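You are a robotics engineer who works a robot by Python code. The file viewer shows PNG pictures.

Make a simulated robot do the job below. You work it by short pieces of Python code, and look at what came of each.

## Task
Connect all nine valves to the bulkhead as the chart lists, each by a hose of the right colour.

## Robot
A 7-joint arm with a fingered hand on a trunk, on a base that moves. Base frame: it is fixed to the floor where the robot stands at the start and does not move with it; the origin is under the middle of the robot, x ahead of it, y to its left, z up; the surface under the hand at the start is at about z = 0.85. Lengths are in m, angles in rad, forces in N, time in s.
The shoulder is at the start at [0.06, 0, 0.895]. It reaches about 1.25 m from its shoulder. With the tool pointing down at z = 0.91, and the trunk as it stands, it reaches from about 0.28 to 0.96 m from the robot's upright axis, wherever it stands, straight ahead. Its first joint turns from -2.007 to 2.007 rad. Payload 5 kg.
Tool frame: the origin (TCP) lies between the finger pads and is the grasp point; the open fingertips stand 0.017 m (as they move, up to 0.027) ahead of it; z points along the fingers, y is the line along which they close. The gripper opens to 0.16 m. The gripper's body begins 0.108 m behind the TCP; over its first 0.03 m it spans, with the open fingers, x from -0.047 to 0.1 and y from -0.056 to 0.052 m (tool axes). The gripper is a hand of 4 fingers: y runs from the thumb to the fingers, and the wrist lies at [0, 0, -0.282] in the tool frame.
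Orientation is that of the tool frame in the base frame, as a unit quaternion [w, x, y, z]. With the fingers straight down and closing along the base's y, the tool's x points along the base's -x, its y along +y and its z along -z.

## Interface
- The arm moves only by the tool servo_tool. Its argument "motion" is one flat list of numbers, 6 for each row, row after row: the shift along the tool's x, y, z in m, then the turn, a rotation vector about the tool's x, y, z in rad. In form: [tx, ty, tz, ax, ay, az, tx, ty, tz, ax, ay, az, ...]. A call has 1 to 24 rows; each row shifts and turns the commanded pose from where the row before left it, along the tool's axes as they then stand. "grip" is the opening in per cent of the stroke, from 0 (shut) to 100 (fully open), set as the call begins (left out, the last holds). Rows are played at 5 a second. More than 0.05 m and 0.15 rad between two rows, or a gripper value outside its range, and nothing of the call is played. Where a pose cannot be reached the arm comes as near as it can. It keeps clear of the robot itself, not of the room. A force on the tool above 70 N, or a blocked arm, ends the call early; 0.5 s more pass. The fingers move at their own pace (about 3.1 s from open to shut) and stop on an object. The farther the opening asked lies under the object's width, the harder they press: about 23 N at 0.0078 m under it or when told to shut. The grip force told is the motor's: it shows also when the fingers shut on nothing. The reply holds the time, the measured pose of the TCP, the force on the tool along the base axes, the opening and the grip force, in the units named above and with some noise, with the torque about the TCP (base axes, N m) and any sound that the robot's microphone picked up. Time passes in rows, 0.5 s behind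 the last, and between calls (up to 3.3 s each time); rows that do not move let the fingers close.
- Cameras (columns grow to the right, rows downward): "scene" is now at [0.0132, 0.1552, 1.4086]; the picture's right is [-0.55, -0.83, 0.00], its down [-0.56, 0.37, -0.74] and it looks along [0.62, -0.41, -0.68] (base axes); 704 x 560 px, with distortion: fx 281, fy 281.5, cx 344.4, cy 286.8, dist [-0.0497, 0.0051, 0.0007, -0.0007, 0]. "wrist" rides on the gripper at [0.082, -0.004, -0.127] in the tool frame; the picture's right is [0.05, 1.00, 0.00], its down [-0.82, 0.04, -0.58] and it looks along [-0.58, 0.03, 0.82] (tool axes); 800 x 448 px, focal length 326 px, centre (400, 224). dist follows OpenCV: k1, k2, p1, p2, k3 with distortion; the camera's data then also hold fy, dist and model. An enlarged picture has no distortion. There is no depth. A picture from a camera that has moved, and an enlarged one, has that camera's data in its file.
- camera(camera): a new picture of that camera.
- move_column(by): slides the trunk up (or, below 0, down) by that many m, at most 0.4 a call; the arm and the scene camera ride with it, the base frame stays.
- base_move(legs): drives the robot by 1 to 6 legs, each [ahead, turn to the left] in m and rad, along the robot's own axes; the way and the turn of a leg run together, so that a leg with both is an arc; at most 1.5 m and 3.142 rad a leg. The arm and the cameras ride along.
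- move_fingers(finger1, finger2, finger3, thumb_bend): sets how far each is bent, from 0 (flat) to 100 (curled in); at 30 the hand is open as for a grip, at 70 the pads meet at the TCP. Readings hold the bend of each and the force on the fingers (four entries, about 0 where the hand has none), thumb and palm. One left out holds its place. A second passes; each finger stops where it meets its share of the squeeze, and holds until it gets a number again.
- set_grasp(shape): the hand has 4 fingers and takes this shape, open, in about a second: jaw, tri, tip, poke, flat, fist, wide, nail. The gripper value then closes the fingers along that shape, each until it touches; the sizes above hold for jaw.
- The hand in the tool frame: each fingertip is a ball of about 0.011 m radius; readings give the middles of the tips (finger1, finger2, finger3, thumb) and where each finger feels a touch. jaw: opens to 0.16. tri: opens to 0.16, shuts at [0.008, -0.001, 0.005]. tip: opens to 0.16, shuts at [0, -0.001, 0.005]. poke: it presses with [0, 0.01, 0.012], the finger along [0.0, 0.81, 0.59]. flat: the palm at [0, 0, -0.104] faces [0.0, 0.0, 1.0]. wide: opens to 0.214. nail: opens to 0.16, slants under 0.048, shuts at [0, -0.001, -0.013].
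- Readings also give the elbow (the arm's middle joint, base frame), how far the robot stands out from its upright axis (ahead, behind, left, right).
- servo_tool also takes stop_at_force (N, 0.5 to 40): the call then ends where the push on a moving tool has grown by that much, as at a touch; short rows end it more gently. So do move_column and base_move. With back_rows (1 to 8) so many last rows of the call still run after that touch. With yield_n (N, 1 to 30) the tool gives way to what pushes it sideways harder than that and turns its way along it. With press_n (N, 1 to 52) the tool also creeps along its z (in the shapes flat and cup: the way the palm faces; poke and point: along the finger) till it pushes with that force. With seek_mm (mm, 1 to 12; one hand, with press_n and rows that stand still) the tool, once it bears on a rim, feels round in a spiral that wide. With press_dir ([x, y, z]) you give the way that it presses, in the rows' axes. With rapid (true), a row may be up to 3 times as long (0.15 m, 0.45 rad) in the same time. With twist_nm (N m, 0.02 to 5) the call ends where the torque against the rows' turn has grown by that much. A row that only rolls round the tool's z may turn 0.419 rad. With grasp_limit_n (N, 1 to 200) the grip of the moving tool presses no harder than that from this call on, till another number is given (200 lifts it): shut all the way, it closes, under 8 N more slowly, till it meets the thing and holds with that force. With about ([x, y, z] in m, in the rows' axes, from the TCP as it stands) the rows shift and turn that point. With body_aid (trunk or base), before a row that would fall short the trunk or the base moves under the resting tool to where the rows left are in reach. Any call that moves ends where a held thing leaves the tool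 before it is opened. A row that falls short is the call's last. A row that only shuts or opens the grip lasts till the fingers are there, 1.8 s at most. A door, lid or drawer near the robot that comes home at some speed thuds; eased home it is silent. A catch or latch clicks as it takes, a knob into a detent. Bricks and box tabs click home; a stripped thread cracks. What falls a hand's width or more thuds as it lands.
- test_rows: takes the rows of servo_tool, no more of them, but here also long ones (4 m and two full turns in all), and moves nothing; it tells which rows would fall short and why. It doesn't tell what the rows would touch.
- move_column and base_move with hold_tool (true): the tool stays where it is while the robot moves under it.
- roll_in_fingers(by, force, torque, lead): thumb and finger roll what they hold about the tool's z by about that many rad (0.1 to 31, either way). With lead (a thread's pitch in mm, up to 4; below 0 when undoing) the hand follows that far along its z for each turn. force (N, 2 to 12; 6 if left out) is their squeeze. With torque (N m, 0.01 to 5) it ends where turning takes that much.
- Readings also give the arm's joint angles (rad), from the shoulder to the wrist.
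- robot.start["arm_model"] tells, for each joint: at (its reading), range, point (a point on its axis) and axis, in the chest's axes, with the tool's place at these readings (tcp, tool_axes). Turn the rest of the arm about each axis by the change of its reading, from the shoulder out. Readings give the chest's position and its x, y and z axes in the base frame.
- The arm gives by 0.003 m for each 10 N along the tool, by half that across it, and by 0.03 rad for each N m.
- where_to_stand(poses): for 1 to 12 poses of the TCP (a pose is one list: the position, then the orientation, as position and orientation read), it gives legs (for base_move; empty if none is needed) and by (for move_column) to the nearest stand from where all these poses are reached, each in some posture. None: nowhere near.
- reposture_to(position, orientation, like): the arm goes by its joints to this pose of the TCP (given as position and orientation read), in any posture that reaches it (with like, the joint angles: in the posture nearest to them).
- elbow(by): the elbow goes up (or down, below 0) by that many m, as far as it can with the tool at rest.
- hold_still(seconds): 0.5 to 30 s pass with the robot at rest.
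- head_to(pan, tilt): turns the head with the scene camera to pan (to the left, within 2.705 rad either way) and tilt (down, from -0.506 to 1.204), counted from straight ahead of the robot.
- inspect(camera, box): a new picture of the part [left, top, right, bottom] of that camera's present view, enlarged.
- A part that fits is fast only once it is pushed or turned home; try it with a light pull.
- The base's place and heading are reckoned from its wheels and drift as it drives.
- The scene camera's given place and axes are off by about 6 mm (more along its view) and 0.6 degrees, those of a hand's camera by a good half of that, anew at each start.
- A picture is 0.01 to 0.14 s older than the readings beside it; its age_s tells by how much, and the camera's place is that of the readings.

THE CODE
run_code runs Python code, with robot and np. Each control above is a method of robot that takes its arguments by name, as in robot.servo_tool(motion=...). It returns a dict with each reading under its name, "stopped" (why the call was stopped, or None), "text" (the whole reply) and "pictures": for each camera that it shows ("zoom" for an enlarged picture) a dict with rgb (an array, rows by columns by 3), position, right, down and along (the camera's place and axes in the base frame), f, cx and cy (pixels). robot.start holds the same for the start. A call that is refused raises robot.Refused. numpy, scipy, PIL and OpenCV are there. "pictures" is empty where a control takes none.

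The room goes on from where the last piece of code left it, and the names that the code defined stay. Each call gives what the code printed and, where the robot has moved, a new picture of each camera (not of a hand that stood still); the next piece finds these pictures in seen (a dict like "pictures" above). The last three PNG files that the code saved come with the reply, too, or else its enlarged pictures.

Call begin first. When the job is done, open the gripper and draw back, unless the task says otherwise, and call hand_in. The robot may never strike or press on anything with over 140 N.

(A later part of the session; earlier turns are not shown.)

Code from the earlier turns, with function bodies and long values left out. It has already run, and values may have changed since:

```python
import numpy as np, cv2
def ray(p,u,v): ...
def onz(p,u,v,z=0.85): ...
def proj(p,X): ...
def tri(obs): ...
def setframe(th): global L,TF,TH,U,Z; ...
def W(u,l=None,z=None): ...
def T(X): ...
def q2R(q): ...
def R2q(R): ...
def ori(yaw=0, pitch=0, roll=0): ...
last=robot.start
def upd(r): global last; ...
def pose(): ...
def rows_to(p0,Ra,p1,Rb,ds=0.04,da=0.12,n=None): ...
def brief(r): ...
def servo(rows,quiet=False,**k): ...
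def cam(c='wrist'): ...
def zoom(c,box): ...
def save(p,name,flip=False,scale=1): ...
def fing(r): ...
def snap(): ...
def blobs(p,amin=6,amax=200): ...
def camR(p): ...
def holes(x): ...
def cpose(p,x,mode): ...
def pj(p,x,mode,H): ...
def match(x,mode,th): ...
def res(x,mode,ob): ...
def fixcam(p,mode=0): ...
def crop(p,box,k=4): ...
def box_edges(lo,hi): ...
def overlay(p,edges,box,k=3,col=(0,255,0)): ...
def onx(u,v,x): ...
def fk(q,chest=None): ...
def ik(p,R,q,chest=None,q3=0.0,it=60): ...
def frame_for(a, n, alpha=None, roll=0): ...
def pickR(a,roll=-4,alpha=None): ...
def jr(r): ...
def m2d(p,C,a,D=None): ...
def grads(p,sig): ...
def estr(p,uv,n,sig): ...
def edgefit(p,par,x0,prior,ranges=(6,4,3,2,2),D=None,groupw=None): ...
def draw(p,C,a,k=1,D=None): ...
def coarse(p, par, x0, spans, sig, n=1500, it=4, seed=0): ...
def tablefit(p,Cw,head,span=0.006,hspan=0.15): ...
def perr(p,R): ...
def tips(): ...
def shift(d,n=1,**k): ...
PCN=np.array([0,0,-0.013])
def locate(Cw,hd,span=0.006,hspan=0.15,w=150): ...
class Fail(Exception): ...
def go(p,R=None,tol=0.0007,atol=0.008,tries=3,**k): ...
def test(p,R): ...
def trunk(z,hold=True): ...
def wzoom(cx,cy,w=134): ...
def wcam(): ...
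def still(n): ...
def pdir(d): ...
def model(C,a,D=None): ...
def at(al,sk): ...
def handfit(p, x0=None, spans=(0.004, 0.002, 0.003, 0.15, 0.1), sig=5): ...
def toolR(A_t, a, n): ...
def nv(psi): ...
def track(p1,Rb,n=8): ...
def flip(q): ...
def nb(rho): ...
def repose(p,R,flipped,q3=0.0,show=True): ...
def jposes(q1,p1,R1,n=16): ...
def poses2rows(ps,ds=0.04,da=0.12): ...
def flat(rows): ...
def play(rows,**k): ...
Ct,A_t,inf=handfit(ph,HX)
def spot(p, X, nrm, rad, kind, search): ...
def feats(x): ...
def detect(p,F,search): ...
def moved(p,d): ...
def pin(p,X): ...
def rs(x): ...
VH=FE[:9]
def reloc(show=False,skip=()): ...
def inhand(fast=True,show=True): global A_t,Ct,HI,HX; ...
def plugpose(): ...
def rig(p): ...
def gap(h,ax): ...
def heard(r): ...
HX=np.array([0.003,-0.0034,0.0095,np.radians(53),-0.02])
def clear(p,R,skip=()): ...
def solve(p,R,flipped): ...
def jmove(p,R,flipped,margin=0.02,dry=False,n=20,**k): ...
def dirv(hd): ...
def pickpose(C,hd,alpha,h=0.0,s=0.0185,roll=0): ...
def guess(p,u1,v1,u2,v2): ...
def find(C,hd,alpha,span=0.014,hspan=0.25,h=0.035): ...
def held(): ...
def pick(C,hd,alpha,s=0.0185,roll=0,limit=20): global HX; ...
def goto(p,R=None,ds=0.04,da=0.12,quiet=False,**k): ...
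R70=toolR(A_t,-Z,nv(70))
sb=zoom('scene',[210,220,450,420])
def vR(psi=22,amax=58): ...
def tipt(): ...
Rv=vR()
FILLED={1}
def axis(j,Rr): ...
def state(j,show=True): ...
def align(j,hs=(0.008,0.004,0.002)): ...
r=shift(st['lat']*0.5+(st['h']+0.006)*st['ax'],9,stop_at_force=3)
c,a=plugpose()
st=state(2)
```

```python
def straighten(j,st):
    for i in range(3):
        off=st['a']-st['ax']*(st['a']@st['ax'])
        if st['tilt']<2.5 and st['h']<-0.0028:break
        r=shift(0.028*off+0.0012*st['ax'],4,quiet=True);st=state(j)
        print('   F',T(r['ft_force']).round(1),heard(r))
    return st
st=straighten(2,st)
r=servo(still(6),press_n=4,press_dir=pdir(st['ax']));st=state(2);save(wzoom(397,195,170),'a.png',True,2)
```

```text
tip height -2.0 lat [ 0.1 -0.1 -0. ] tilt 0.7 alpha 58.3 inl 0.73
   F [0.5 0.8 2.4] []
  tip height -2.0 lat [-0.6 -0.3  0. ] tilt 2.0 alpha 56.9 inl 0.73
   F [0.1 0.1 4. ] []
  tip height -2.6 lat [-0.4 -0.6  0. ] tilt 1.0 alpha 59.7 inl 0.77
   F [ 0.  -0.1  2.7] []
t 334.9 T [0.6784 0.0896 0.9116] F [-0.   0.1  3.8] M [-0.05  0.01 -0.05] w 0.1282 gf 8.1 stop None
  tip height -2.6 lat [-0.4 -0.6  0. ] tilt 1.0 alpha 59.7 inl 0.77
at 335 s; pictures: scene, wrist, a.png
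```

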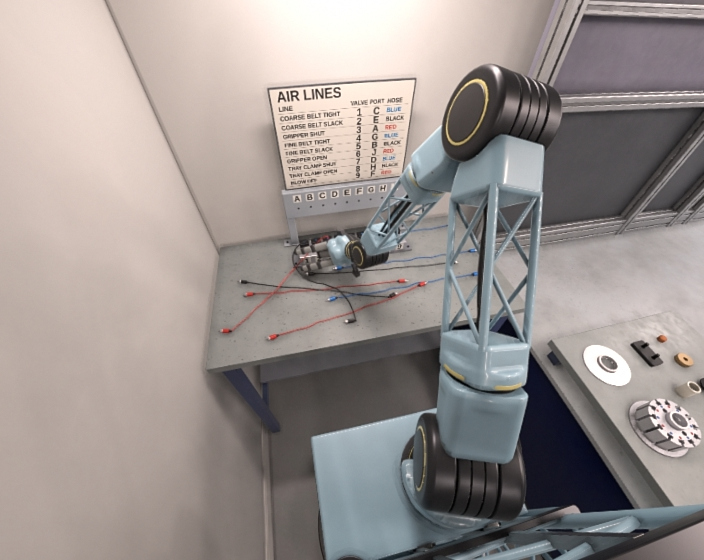

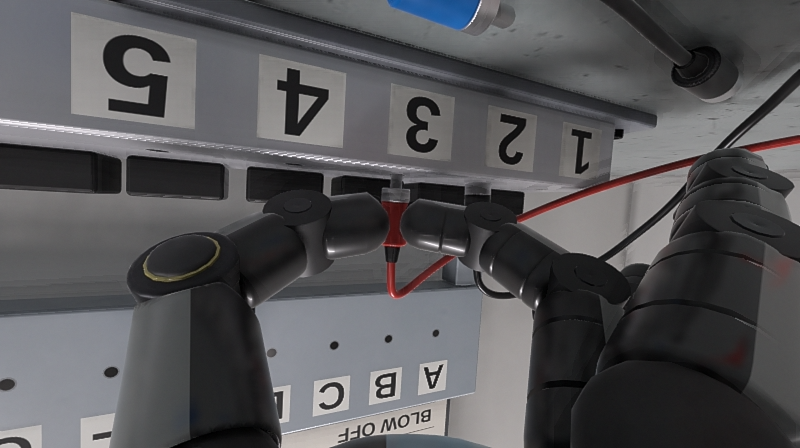

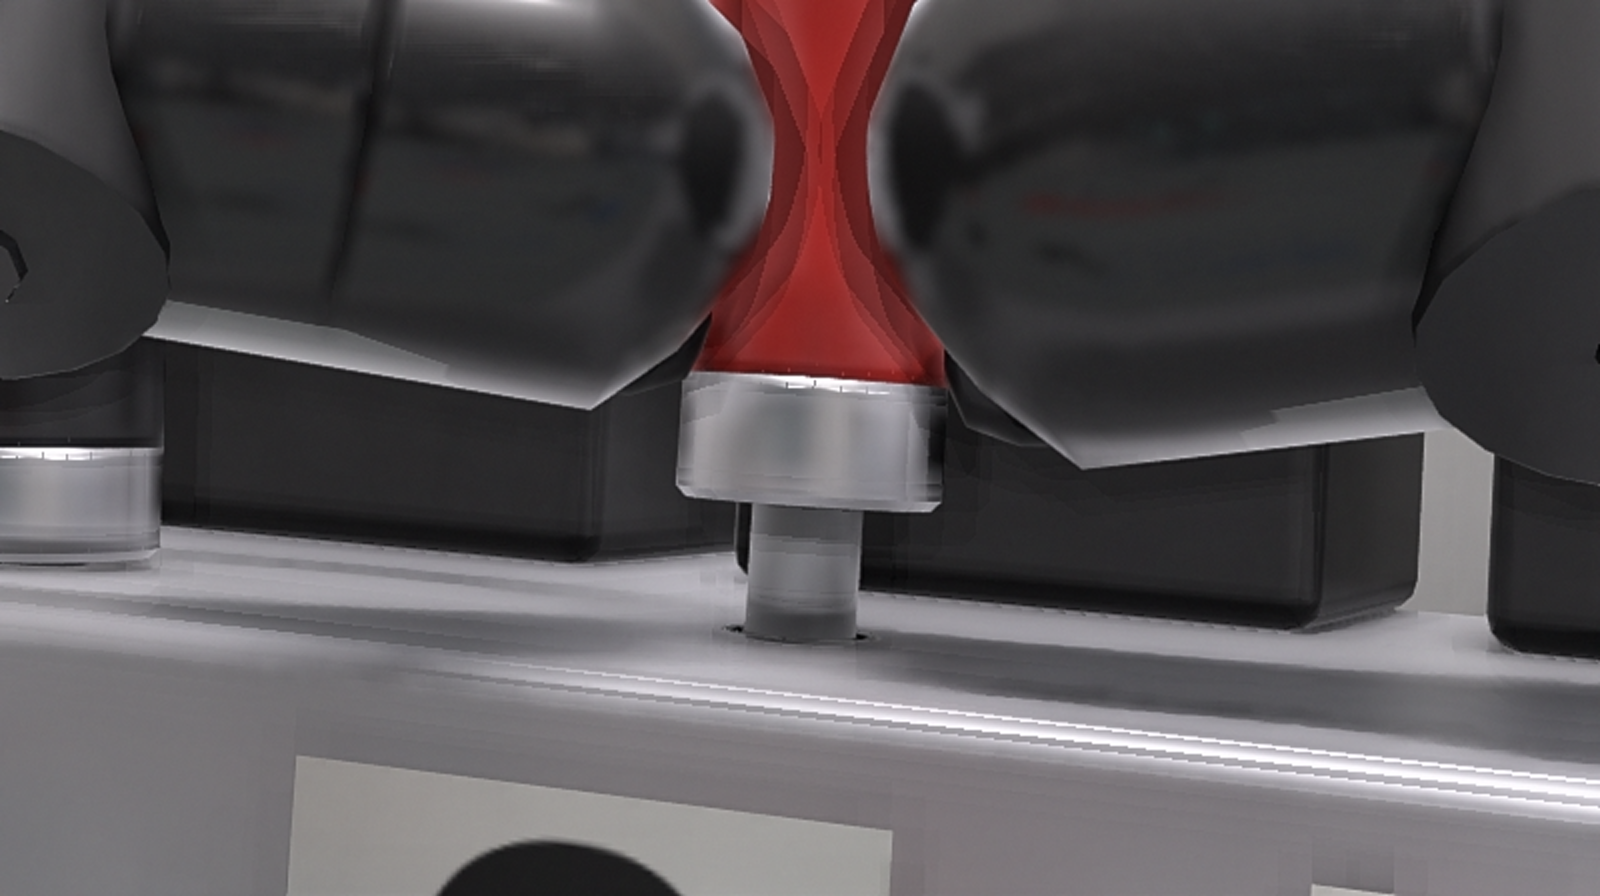

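```python
def deepen(j,st):
    for i in range(3):
        if st['h']<-0.0033:break
        x0=HX[0];r=shift(0.0015*st['ax'],3,quiet=True);st=state(j);print('   F',T(r['ft_force']).round(1),'slip',round((x0-HX[0])*1000,1))
        if x0-HX[0]>0.001:break
    return st
def seat(j,st):
    ax=st['ax'];c=st['c']
    f=-np.array(last['ft_force'])@ax
    shift(-0.0004*max(f,0)*ax,1,quiet=True)
    r=servo(still(3),grip=11,quiet=True);fing(r)
    p0,R=pose();c=st['hole']-ax*((st['hole']-c)@ax)
    d=c-0.0215*ax-(p0+R@(PCN+[0,-0.002,0]));d-=0.001*pose()[1][:,2];print('   regrip shift',(T(d)*1000).round(1))
    r=go(p0+d,R,tol=0.0008,stop_at_force=5)
    i0=wzoom(397,205,200)['rgb'][::-1,::-1]
    r=servo(still(7),grip=0,grasp_limit_n=200,quiet=True)
    r=upd(robot.move_fingers(finger1=0,finger3=0));fing(r);print('  ',r.get('touch'),T(r['ft_force']).round(1))
    i1=wzoom(397,205,200)['rgb'][::-1,::-1];z0=pose()[0]@ax
    if not held():save(np.vstack([i0,i1]),'a.png');raise Fail('no grip')
    r=shift(0.013*ax,13,stop_at_force=16);hs=heard(r);print('   went',round((pose()[0]@ax-z0)*1000,1),hs,r['finger forces'])
    i2=wzoom(397,205,200)['rgb'][::-1,::-1]
    save(np.vstack([np.hstack([i0,i1]),np.hstack([i2,i2*0])]),'a.png')
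    if not hs:raise Fail('no snap')
    FILLED.add(j)
    f=-np.array(r['ft_force'])@ax
    r=shift(-0.00042*f*ax,3,quiet=True);z1=pose()[0]@ax
    r=shift(-0.003*ax,6,stop_at_force=4,quiet=True);r2=upd(robot.hold_still(seconds=0.5))
    print('   pull',round(np.array(r2['mean force'])@ax,1),'N, moved',round((z1-pose()[0]@ax)*1000,1),heard(r),r['stopped'] is not None)
    i3=wzoom(397,205,200)['rgb'][::-1,::-1]
    save(np.vstack([np.hstack([i0,i1]),np.hstack([i2,i3])]),'a.png')
    shift(0.0004*max(np.array(r2['mean force'])@ax,0)*ax,1,quiet=True)
    r=servo(still(3),grip=11,quiet=True)
def retreat(ax):
    R=pose()[1];n=R[:,2]-ax*(R[:,2]@ax);n/=np.linalg.norm(n)
    r=shift(-0.025*n-0.012*ax,3,stop_at_force=6,quiet=True)
    if r['stopped']:brief(r);raise Fail('retreat')
    r=shift(-0.045*n-0.055*ax,4,stop_at_force=6);print(heard(r))
    if r['stopped']:raise Fail('retreat')
st=deepen(2,st);seat(2,st);retreat(-Z)
```

```text
tip height -3.4 lat [ 0.7  0.  -0. ] tilt 3.8 alpha 62.4 inl 0.66
   F [0.  0.4 1.9] slip 2.1
[1.0, 71.0, 1.0, 56.0] [[0.0297, 0.1252, -0.0149], [-0.0004, 0.0186, -0.0117], [-0.0298, 0.1248, -0.0149], [0.0002, -0.0216, -0.0147]] 0.0177 [0.0, 0.0, 0.0, 0.0, 0.0, 0.1] 0.1
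   regrip shift [ 8.1 -0.   8.1]
[3.0, 74.0, 2.0, 86.0] [[0.0307, 0.1243, -0.0138], [0.0001, 0.0124, -0.0126], [-0.0307, 0.1234, -0.0141], [0.0004, -0.0161, -0.0144]] 0.1279 [0.0, 20.0, 0.0, 0.1, 17.5, 0.1] 18.5
   [None, [0.0028, 0.0047, -0.0036], None, [0.0025, -0.0072, -0.0041]] [-1.3  2.6  1.6]
t 348.2 T [0.6854 0.0932 0.91  ] F [-2.8  1.   2.9] M [0.01 0.   0.  ] w 0.1291 gf 21.2 stop stopped in row 12: the force on the tool changed by as much as was asked; the commanded pose now lies on the row's line, as far along as the tool got
   went 5.5 [] [0.0, 21.7, 0.2, 0.0, 20.9, 0.1]
Traceback (most recent call last):
  File "code60", line 39, in <module>
    st=deepen(2,st);seat(2,st);retreat(-Z)
                    ~~~~^^^^^^
  File "code60", line 23, in seat
    if not hs:raise Fail('no snap')
              ^^^^^^^^^^^^^^^^^^^^^
Fail: no snap
at 348 s; pictures: scene, wrist, a.png
```

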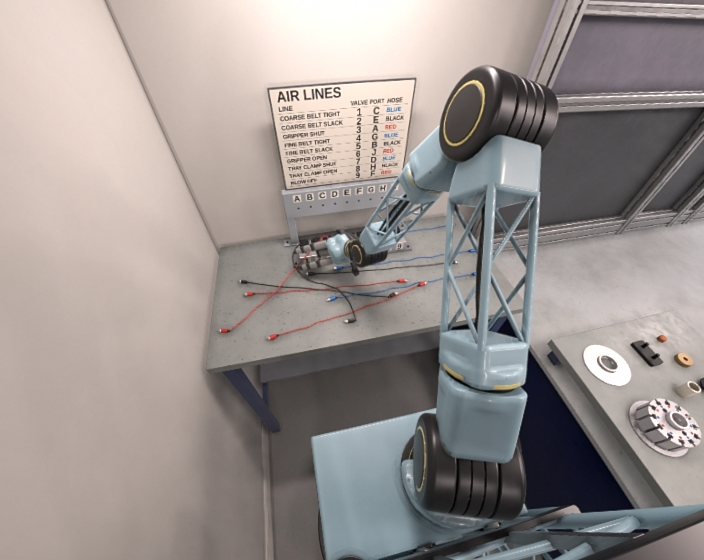

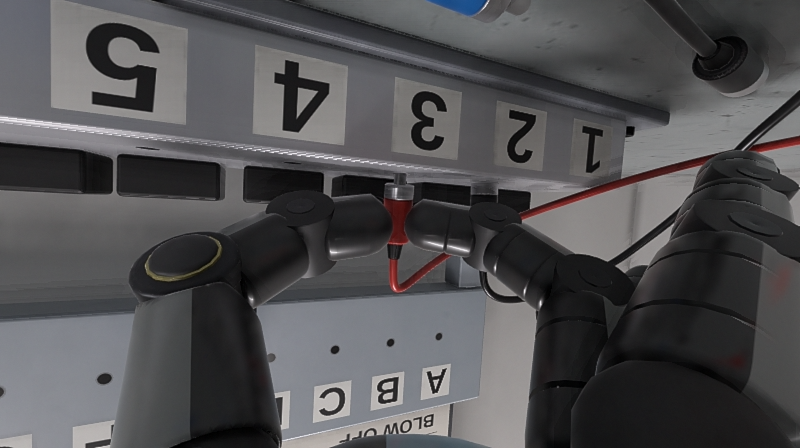

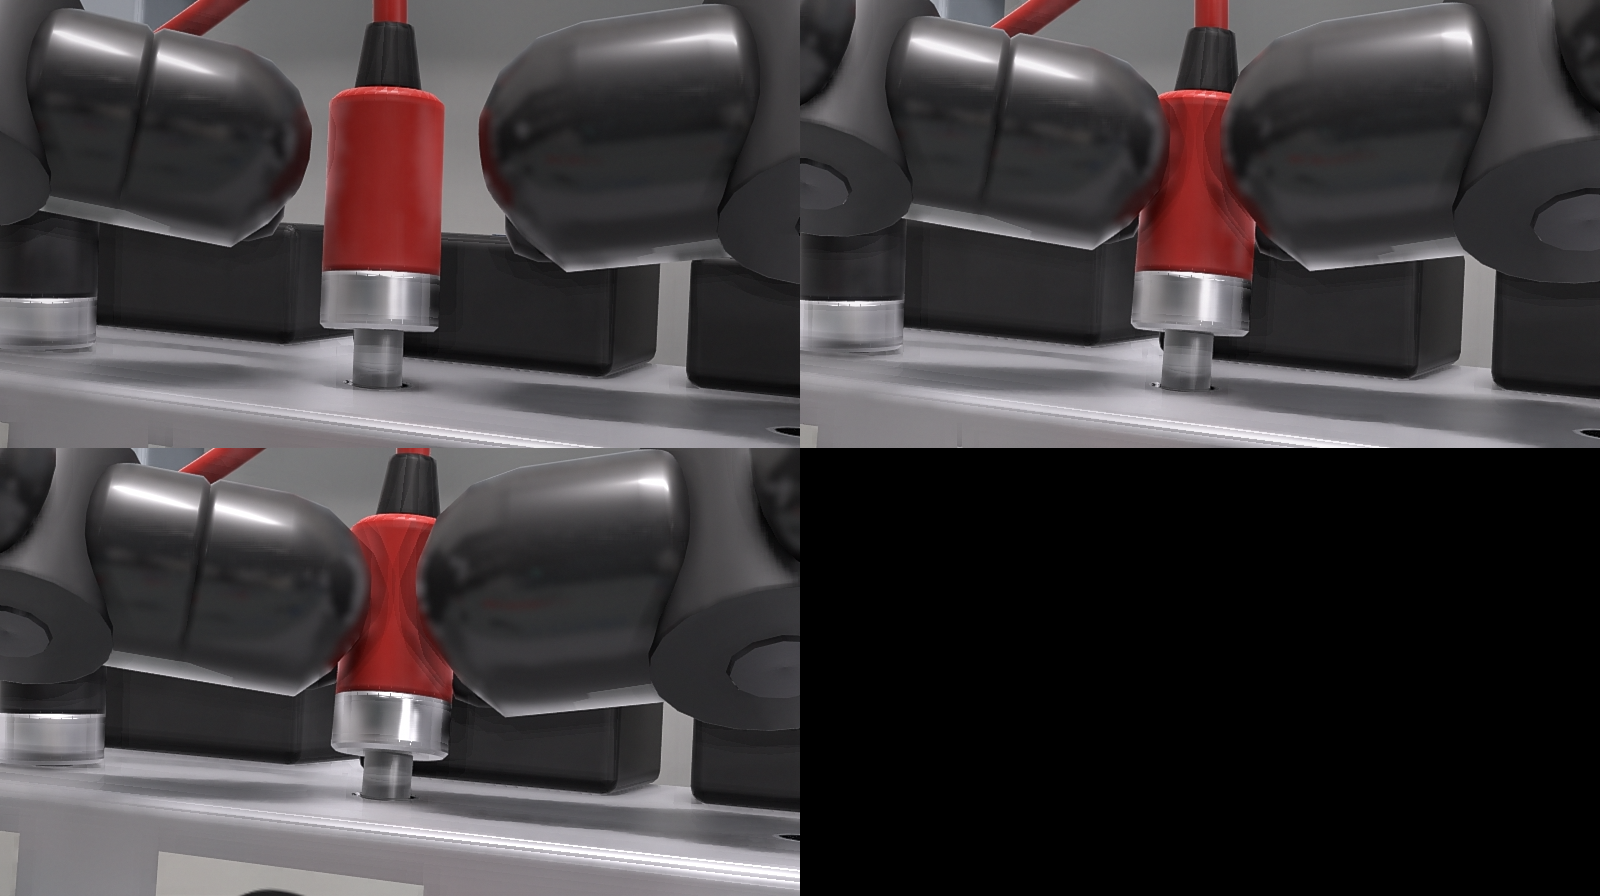

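```python
HX=np.array([0.002,-0.002,0.008,np.radians(52),0.02]);inhand(False);save(HI['im'],'a.png');st=state(2);print(T(st['a']))
```

```text
hand [ 2.47 -2.05  5.92] [66.8  2. ] 0.73
  tip height -4.4 lat [-0.  -0.3  0. ] tilt 8.2 alpha 66.9 inl 0.73
[-0.1469 -0.0412 -0.9883]
at 349 s; pictures: scene, wrist, a.png
```

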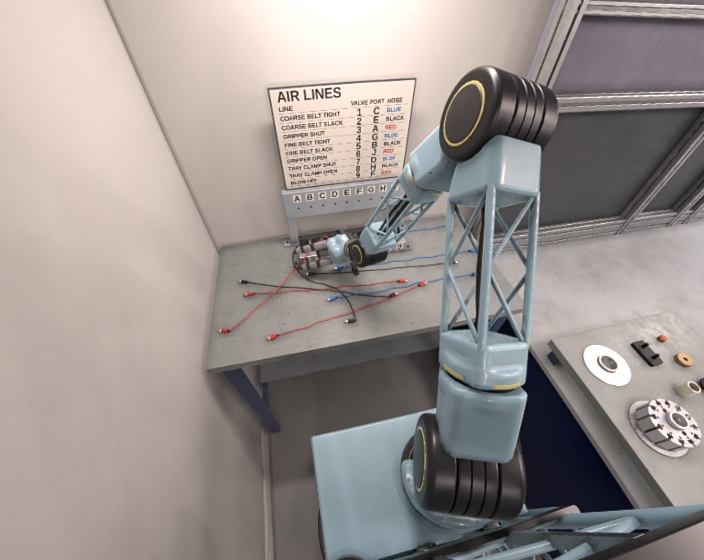

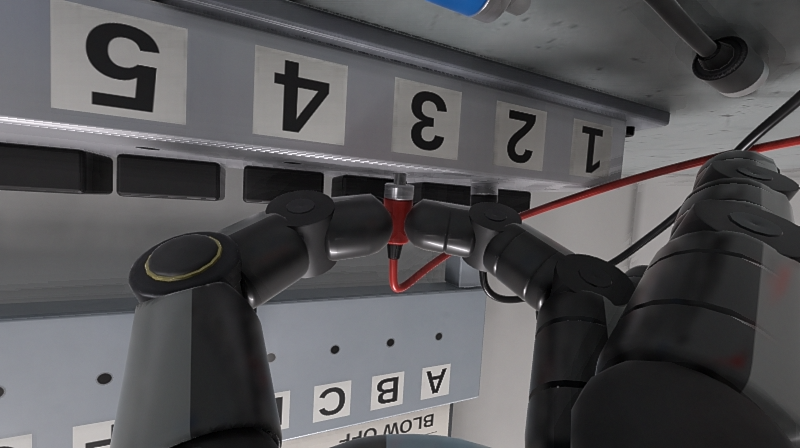

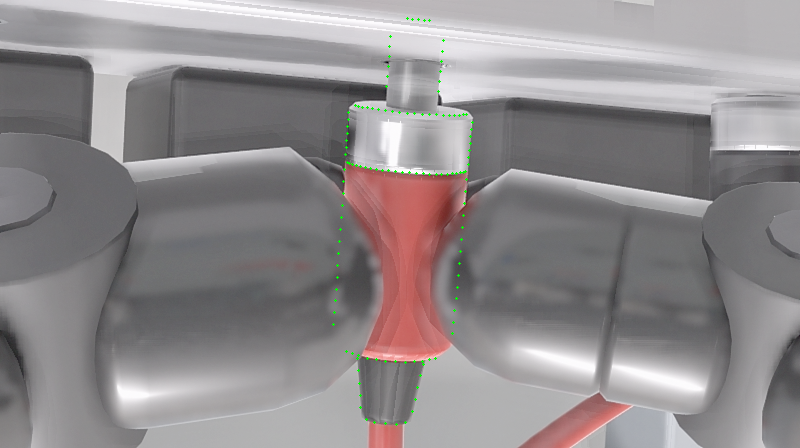

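```python
def upright(j,st,n=3):
    for i in range(n):
        if st['tilt']<2:break
        off=st['a']-st['ax']*(st['a']@st['ax'])
        r=shift(0.024*off,4,quiet=True);st=state(j);print('   F',T(r['ft_force']).round(1),heard(r))
    return st
st=upright(2,st)
ax=st['ax'];z0=pose()[0]@ax
r=shift(0.009*ax,12,stop_at_force=14);print('went',(pose()[0]@ax-z0)*1000,heard(r),r['finger forces']);st=state(2);print(HX)
save(wzoom(397,205,200),'a.png',True,2)
```

```text
tip height -4.2 lat [ 0.2 -0.  -0. ] tilt 6.8 alpha 65.5 inl 0.71
   F [2.6 4.8 1.7] []
  tip height -4.3 lat [-0.1 -0.1  0. ] tilt 1.7 alpha 60.5 inl 0.75
   F [2.9 3.4 3.8] []
t 354.4 T [0.6807 0.0898 0.9058] F [-0.6  4.6 10.1] M [0.05 0.04 0.03] w 0.1291 gf 20.7 stop None
went 4.102308525544496 ['heard: snap'] [0.0, 22.5, 0.0, 0.0, 18.6, 0.0]
  tip height -8.0 lat [ 0.9 -0.3  0. ] tilt 1.0 alpha 57.4 inl 0.52
[ 0.0017 -0.0019  0.0069  1.0014  0.0204]
at 355 s; pictures: scene, wrist, a.png
```

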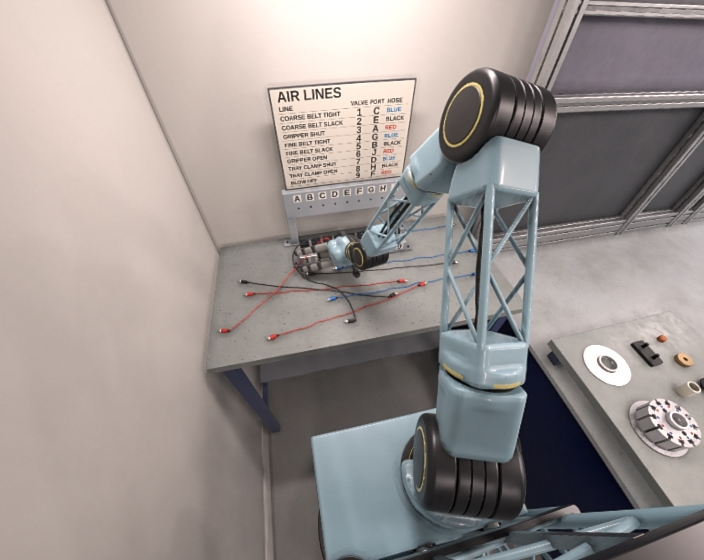

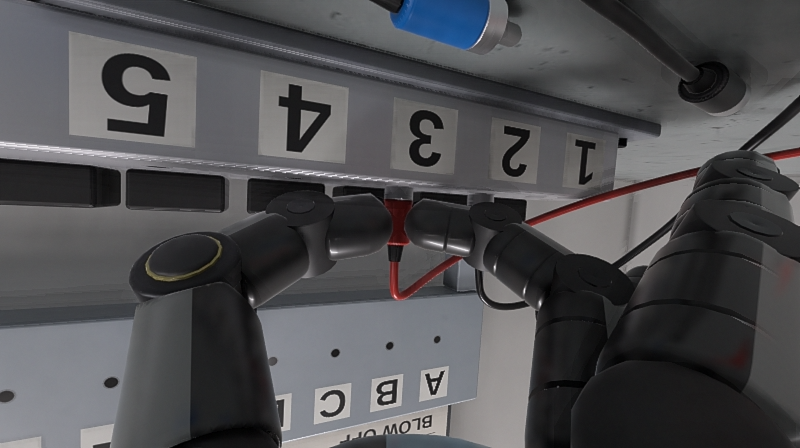

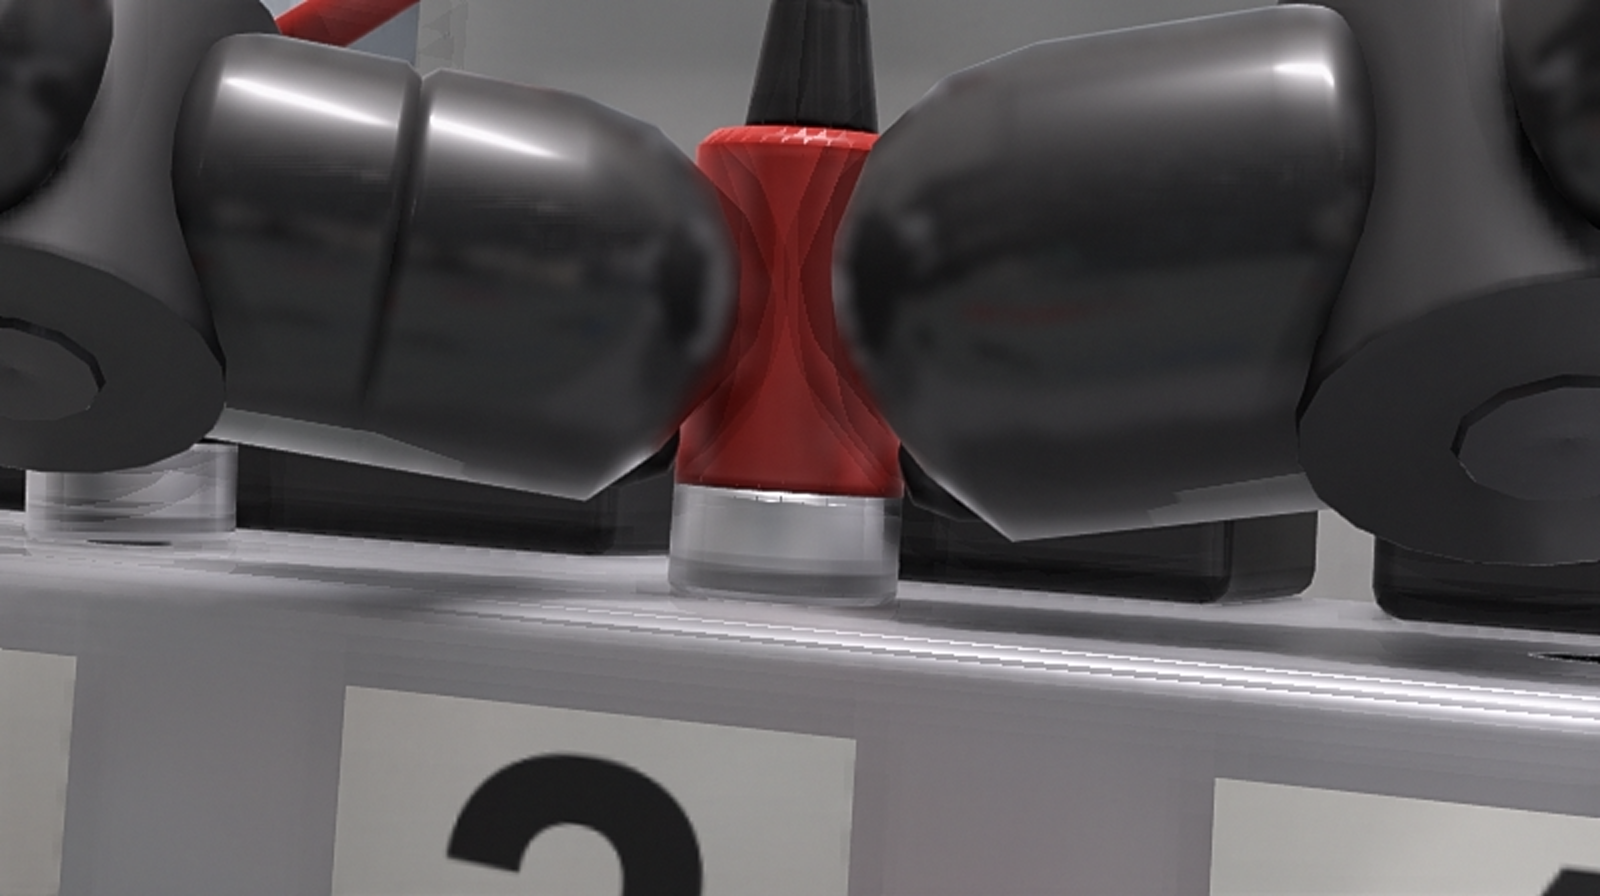

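```python
def meanF(t=0.6):
    r=upd(robot.hold_still(seconds=t));return np.array(r['mean force'])
def finish(j,ax):
    FILLED.add(j)
    f=-meanF()@ax
    if f<12:shift(0.00045*(13-f)*ax,3,quiet=True);f=-meanF()@ax
    i2=wzoom(397,205,200)['rgb'][::-1,::-1];z1=pose()[0]@ax;hs=[]
    print('   pressed',round(f,1))
    for i in range(4):
        r=shift(-min(0.00045*(f+4),0.005)*ax,4,quiet=True);hs+=heard(r);f=-meanF()@ax
        if f<-2.8:break
    print('   pull',round(-f,1),'N, moved',round((z1-pose()[0]@ax)*1000,1),hs)
    i3=wzoom(397,205,200)['rgb'][::-1,::-1];save(np.vstack([i2,i3]),'a.png')
    if f>-2 or hs:raise Fail('pull test')
    shift(-0.00045*f*ax,2,quiet=True)
    r=servo(still(3),grip=11,quiet=True)
finish(2,ax);retreat(-Z)
save(wzoom(420,100,220),'b.png',True,2)
```

```text
pressed 12.4
   pull -0.4 N, moved 4.3 []
Traceback (most recent call last):
  File "code63", line 17, in <module>
    finish(2,ax);retreat(-Z)
    ~~~~~~^^^^^^
  File "code63", line 14, in finish
    if f>-2 or hs:raise Fail('pull test')
                  ^^^^^^^^^^^^^^^^^^^^^^^
Fail: pull test
at 364 s; pictures: scene, wrist, a.png
```

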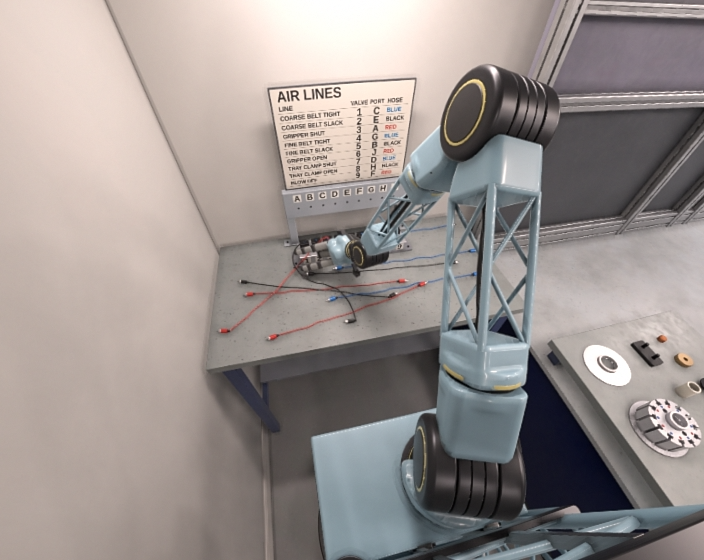

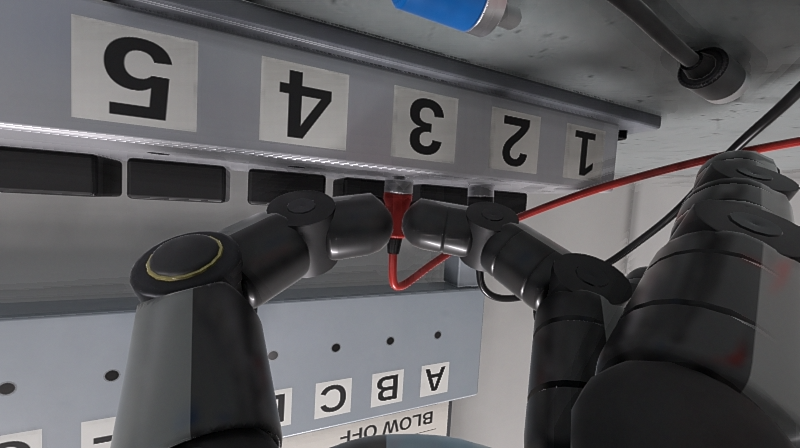

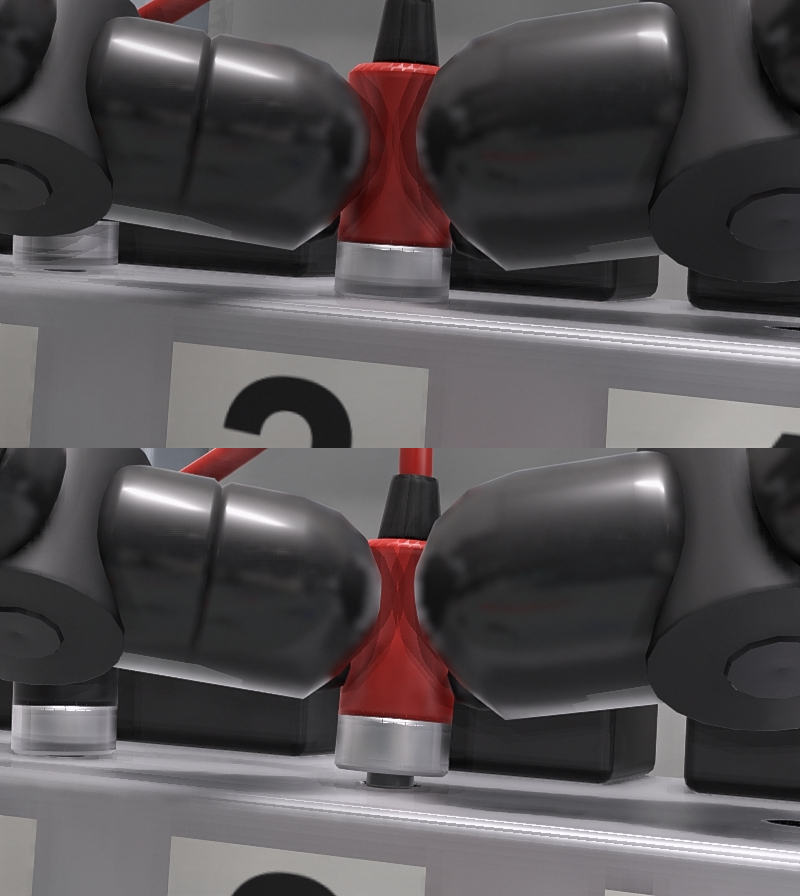

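```python
HX=np.array([0.005,-0.002,0.006,np.radians(60),0.02]);inhand(False);st=state(2)
z0=pose()[0]@ax
for i in range(10):
    r=shift(0.0012*ax,2,quiet=True);print(round((pose()[0]@ax-z0)*1000,1),T(r['ft_force']).round(1),heard(r),r['finger forces'])
    if -np.array(r['ft_force'])@ax>12.5:break
st=state(2);print(HX);save(wzoom(397,205,200),'a.png',True,2)
```

```text
hand [ 5.17 -2.29  8.12] [61.3  2.3] 0.62
  tip height -7.6 lat [-0.  -0.4  0. ] tilt 2.9 alpha 61.3 inl 0.62
-0.1 [-0.2  2.5  0.1] [] [0.0, 18.1, 0.1, 0.0, 16.6, 0.0]
-0.0 [-1.6  0.5  3.1] [] [0.1, 18.6, 0.0, 0.0, 18.0, 0.1]
0.1 [-0.  -0.2  5.1] [] [0.1, 18.3, 0.1, 0.1, 19.0, 0.1]
0.1 [-1.   0.7  6.5] [] [0.0, 19.6, 0.0, 0.1, 19.3, 0.0]
0.5 [-0.6  1.1  8.9] [] [0.1, 20.7, 0.0, 0.1, 19.1, 0.1]
-0.2 [-1.7  1.7  9. ] [] [0.0, 21.2, 0.0, 0.1, 19.1, 0.0]
1.3 [-1.1  2.1  9.8] [] [0.0, 21.7, 0.0, 0.0, 19.8, 0.0]
1.5 [-0.7  2.3 13.7] [] [0.1, 23.3, 0.1, 0.0, 20.8, 0.0]
  tip height -9.3 lat [ 0.9 -0.4 -0. ] tilt 1.0 alpha 58.9 inl 0.52
[ 0.0037 -0.0024  0.0067  1.0273  0.0373]
at 370 s; pictures: scene, wrist, a.png
```

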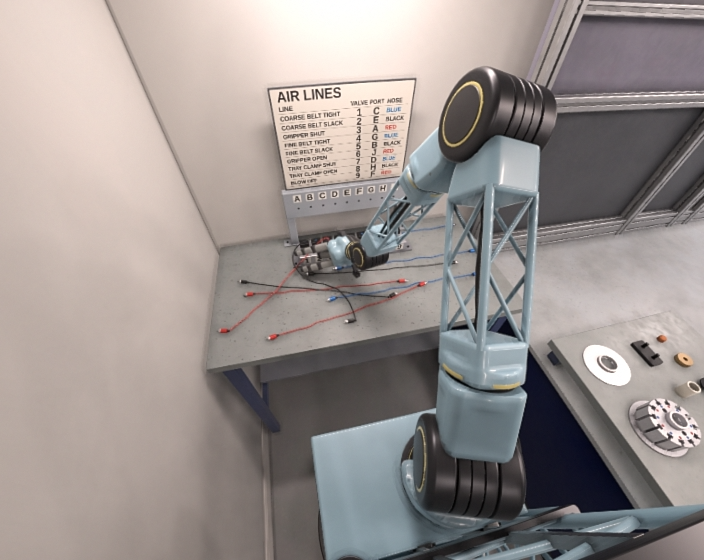

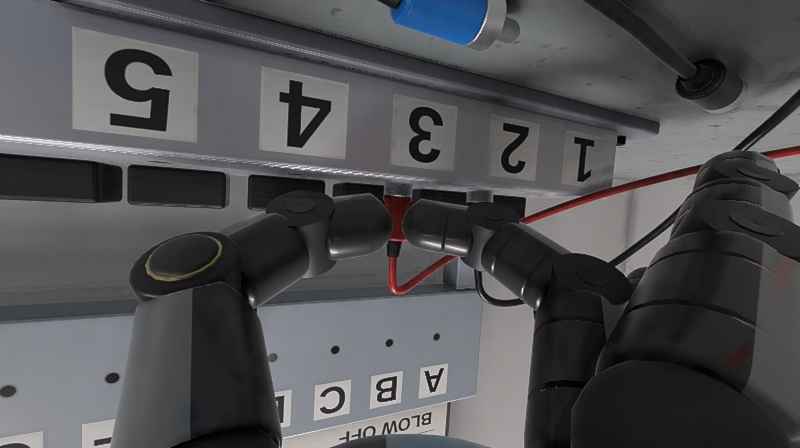

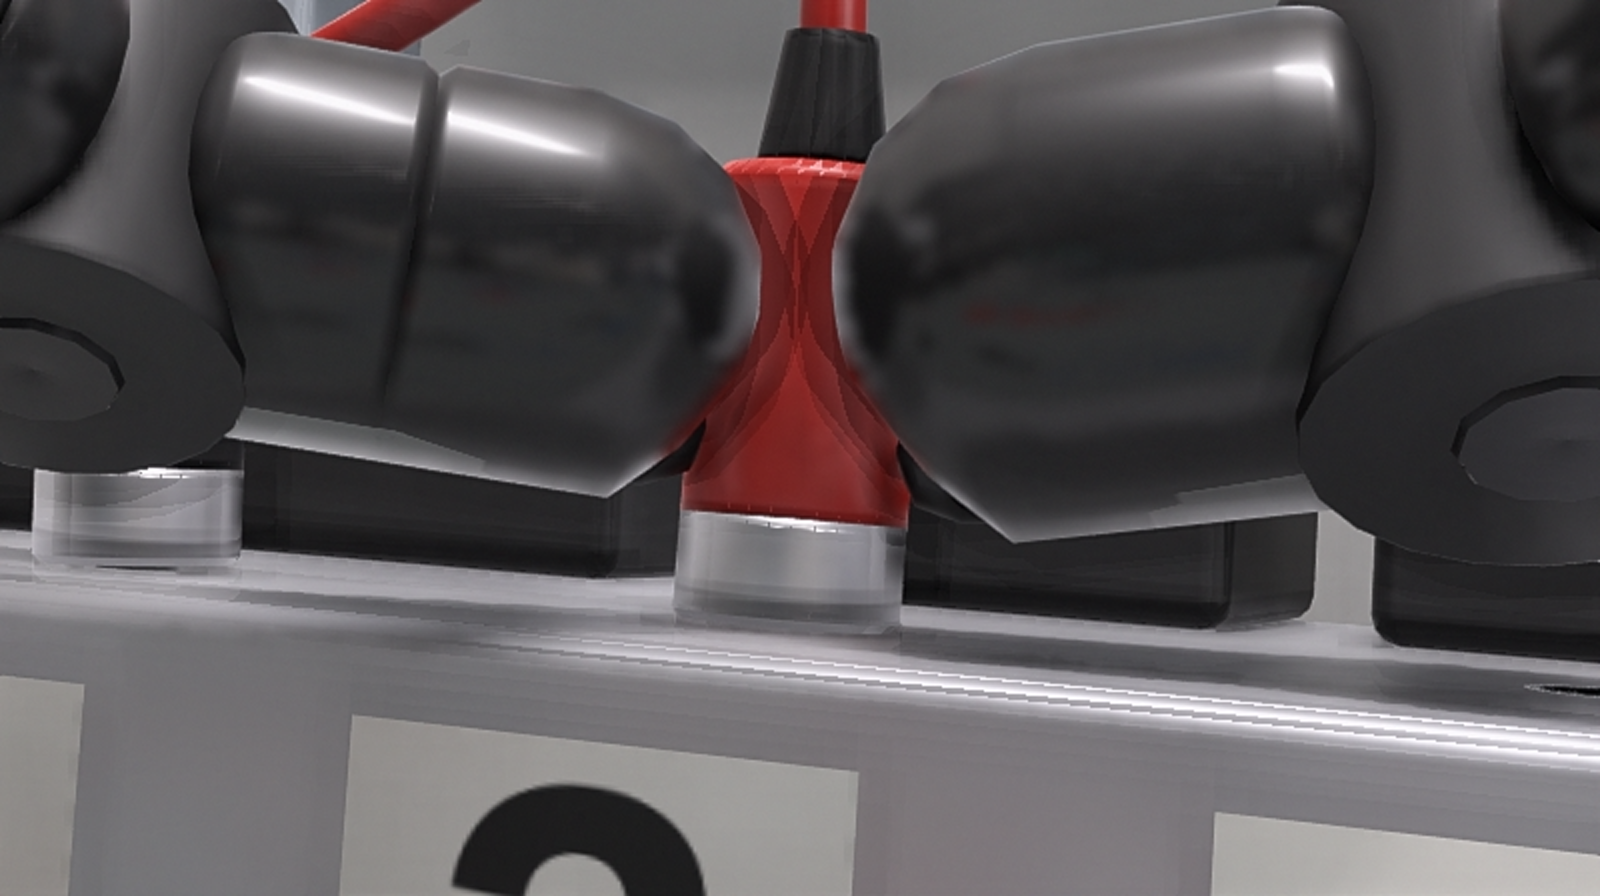

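```python
z0=pose()[0]@ax;ims=[]
for i in range(10):
    r=shift(-0.0012*ax,2,quiet=True);f=meanF();print(round((pose()[0]@ax-z0)*1000,1),T(r['ft_force']).round(1),T(f).round(1),heard(r),r['finger forces'])
    ims.append(wzoom(397,195,134)['rgb'][::-1,::-1][180:400,200:600])
    if f@ax>2 or (pose()[0]@ax-z0)<-0.0022:break
while len(ims)%3:ims.append(ims[0]*0)
save(np.vstack([np.hstack(ims[i:i+3]) for i in range(0,len(ims),3)]),'a.png')
```

```text
-0.1 [-2.6  2.6  9.9] [-2.7  2.4  9.2] [] [0.0, 23.5, 0.0, 0.0, 20.5, 0.0]
-0.1 [-2.8  2.3  6.3] [-2.8  2.1  6.8] [] [0.0, 23.0, 0.1, 0.1, 20.2, 0.0]
-0.1 [-3.1  0.6  4.5] [-3.1  1.2  4.8] [] [0.0, 22.4, 0.0, 0.1, 21.2, 0.1]
-0.2 [-2.9  3.1  2.8] [-2.2  1.7  2.5] [] [0.0, 22.3, 0.0, 0.0, 19.5, 0.0]
-0.2 [-2.   1.  -0.4] [-3.   0.5 -0.3] [] [0.0, 21.3, 0.0, 0.0, 20.0, 0.1]
-0.4 [-1.5  0.6 -0.3] [-2.7  0.8  0.1] [] [0.1, 20.2, 0.0, 0.0, 19.3, 0.1]
-0.5 [-0.7 -0.2  0. ] [-2.2 -0.4 -1.2] [] [0.0, 19.0, 0.0, 0.0, 19.0, 0.1]
-0.3 [-1.3  0.5  0. ] [-0.9  1.3  0. ] [] [0.0, 18.9, 0.0, 0.1, 18.4, 0.0]
-0.3 [-0.3  3.1 -0.1] [-0.8  2.1 -0.2] [] [0.0, 18.4, 0.0, 0.1, 16.6, 0.1]
-1.6 [-2.2  1.9 -1.1] [-1.8  2.  -2.5] [] [0.1, 18.0, 0.0, 0.0, 16.4, 0.0]
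at 382 s; pictures: scene, wrist, a.png
```

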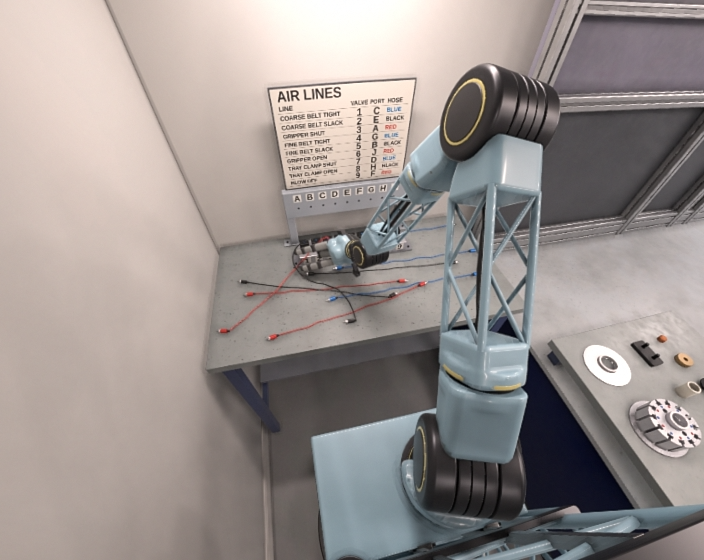

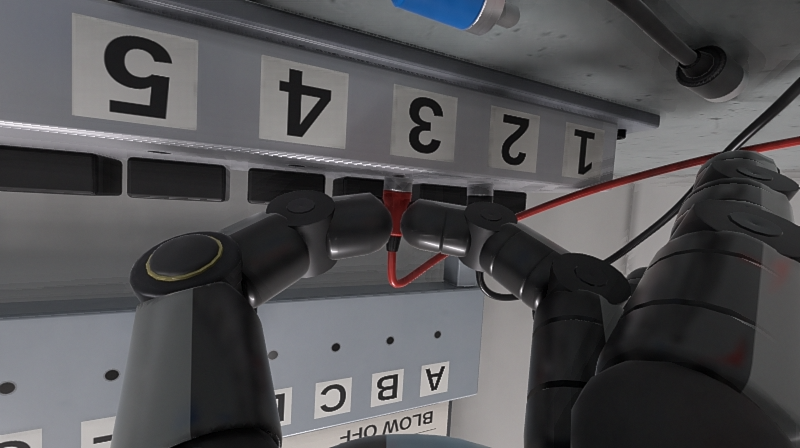

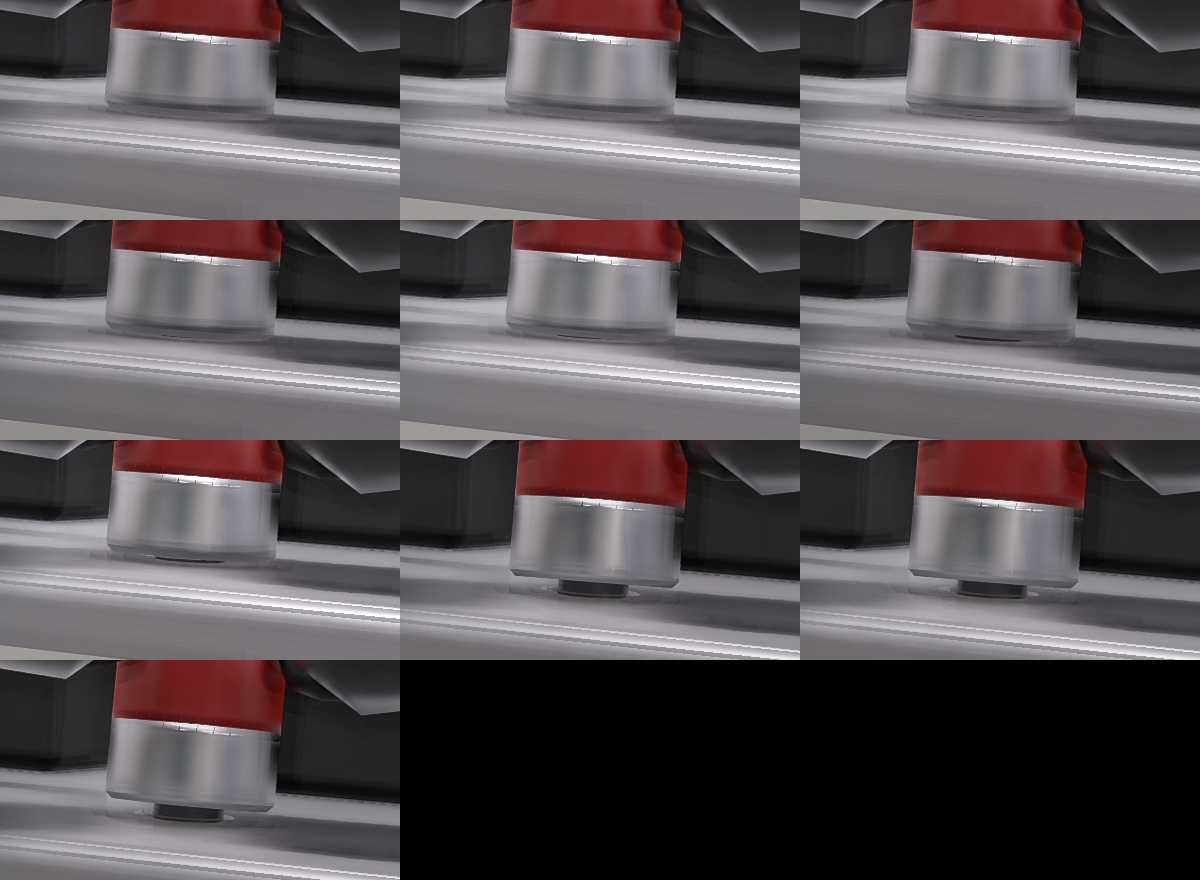

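```python
def vz(): return wzoom(397,195,134)['rgb'][::-1,::-1][150:400,200:600]
r=servo(still(3),grip=11,quiet=True);ims=[vz()]
HX=np.array([0.007,-0.002,0.006,np.radians(58),0.02]);inhand(False);st=state(2)
p0,R=pose();d=st['c']-0.0195*st['a']-(p0+R@(PCN+[0,-0.002,-0.001]));print(T(d)*1000)
r=go(p0+d,R,tol=0.0008,stop_at_force=5)
r=servo(still(7),grip=0,grasp_limit_n=200,quiet=True);r=upd(robot.move_fingers(finger1=0,finger3=0));fing(r);print(r.get('touch'));ims.append(vz())
z0=pose()[0]@ax
for i in range(7):
    r=shift(-0.0012*ax,2,quiet=True);f=meanF();print(round((pose()[0]@ax-z0)*1000,1),T(r['ft_force']).round(1),T(f).round(1),heard(r),r['finger forces'])
    ims.append(vz())
    if f@ax>5 or (pose()[0]@ax-z0)<-0.002:break
while len(ims)%3:ims.append(ims[0]*0)
save(np.vstack([np.hstack(ims[i:i+3]) for i in range(0,len(ims),3)]),'a.png')
```

```text
hand [ 8.72 -1.59  8.29] [61.1  1.8] 0.82
  tip height -8.1 lat [-1.  -0.4  0. ] tilt 2.4 alpha 61.1 inl 0.82
[10.0104  4.2939 -4.8223]
[2.0, 73.0, 3.0, 87.0] [[0.0293, 0.1236, -0.0144], [0.0011, 0.0145, -0.0132], [-0.0302, 0.123, -0.0145], [0.001, -0.0166, -0.0149]] 0.1273 [0.0, 20.1, 0.0, 0.0, 18.0, 0.1] 19.3
[None, [0.001, 0.0068, -0.0131], None, [-0.0001, -0.006, -0.0162]]
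-2.1 [ 2.3  2.4 -2.7] [ 0.4  2.  -3.2] [] [0.1, 19.7, 0.0, 0.0, 18.2, 0.0]
at 392 s; pictures: scene, wrist, a.png
```

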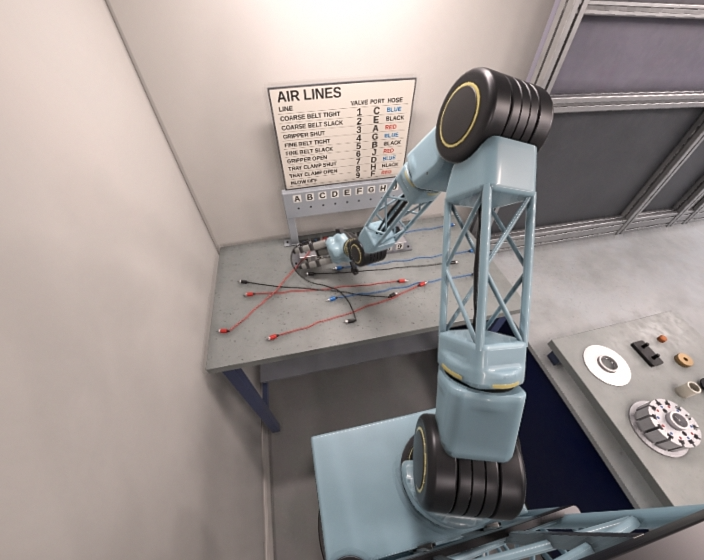

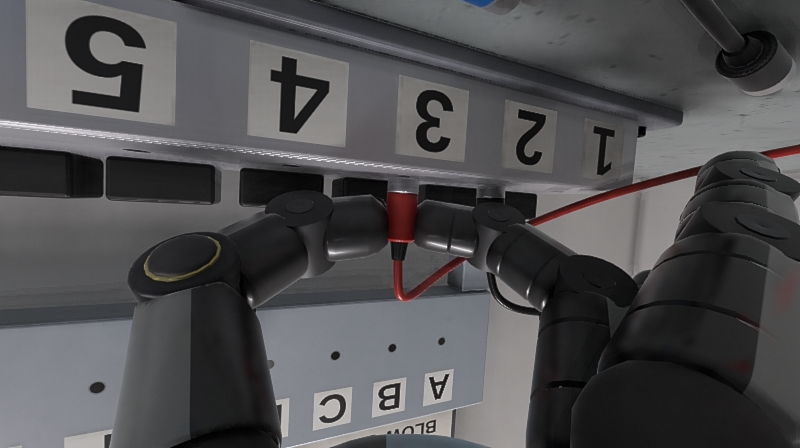

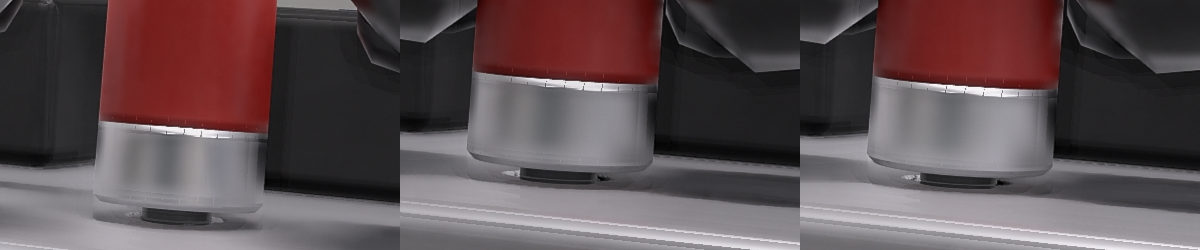

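```python
ims=[]
for i in range(4):
    r=shift(-0.001*ax,2,quiet=True);f=meanF();print(round((pose()[0]@ax-z0)*1000,1),T(r['ft_force']).round(1),T(f).round(1),heard(r),r['finger forces'])
    ims.append(vz())
    if f@ax>5.5 or f@ax<2:break
while len(ims)%2:ims.append(ims[0]*0)
save(np.vstack([np.hstack(ims[i:i+2]) for i in range(0,len(ims),2)]),'a.png')
```

```text
-0.3 [ 0.8  1.5 -6.4] [-0.   0.7 -6.7] [] [0.0, 18.8, 0.0, 0.0, 18.4, 0.1]
at 393 s; pictures: scene, wrist, a.png
```

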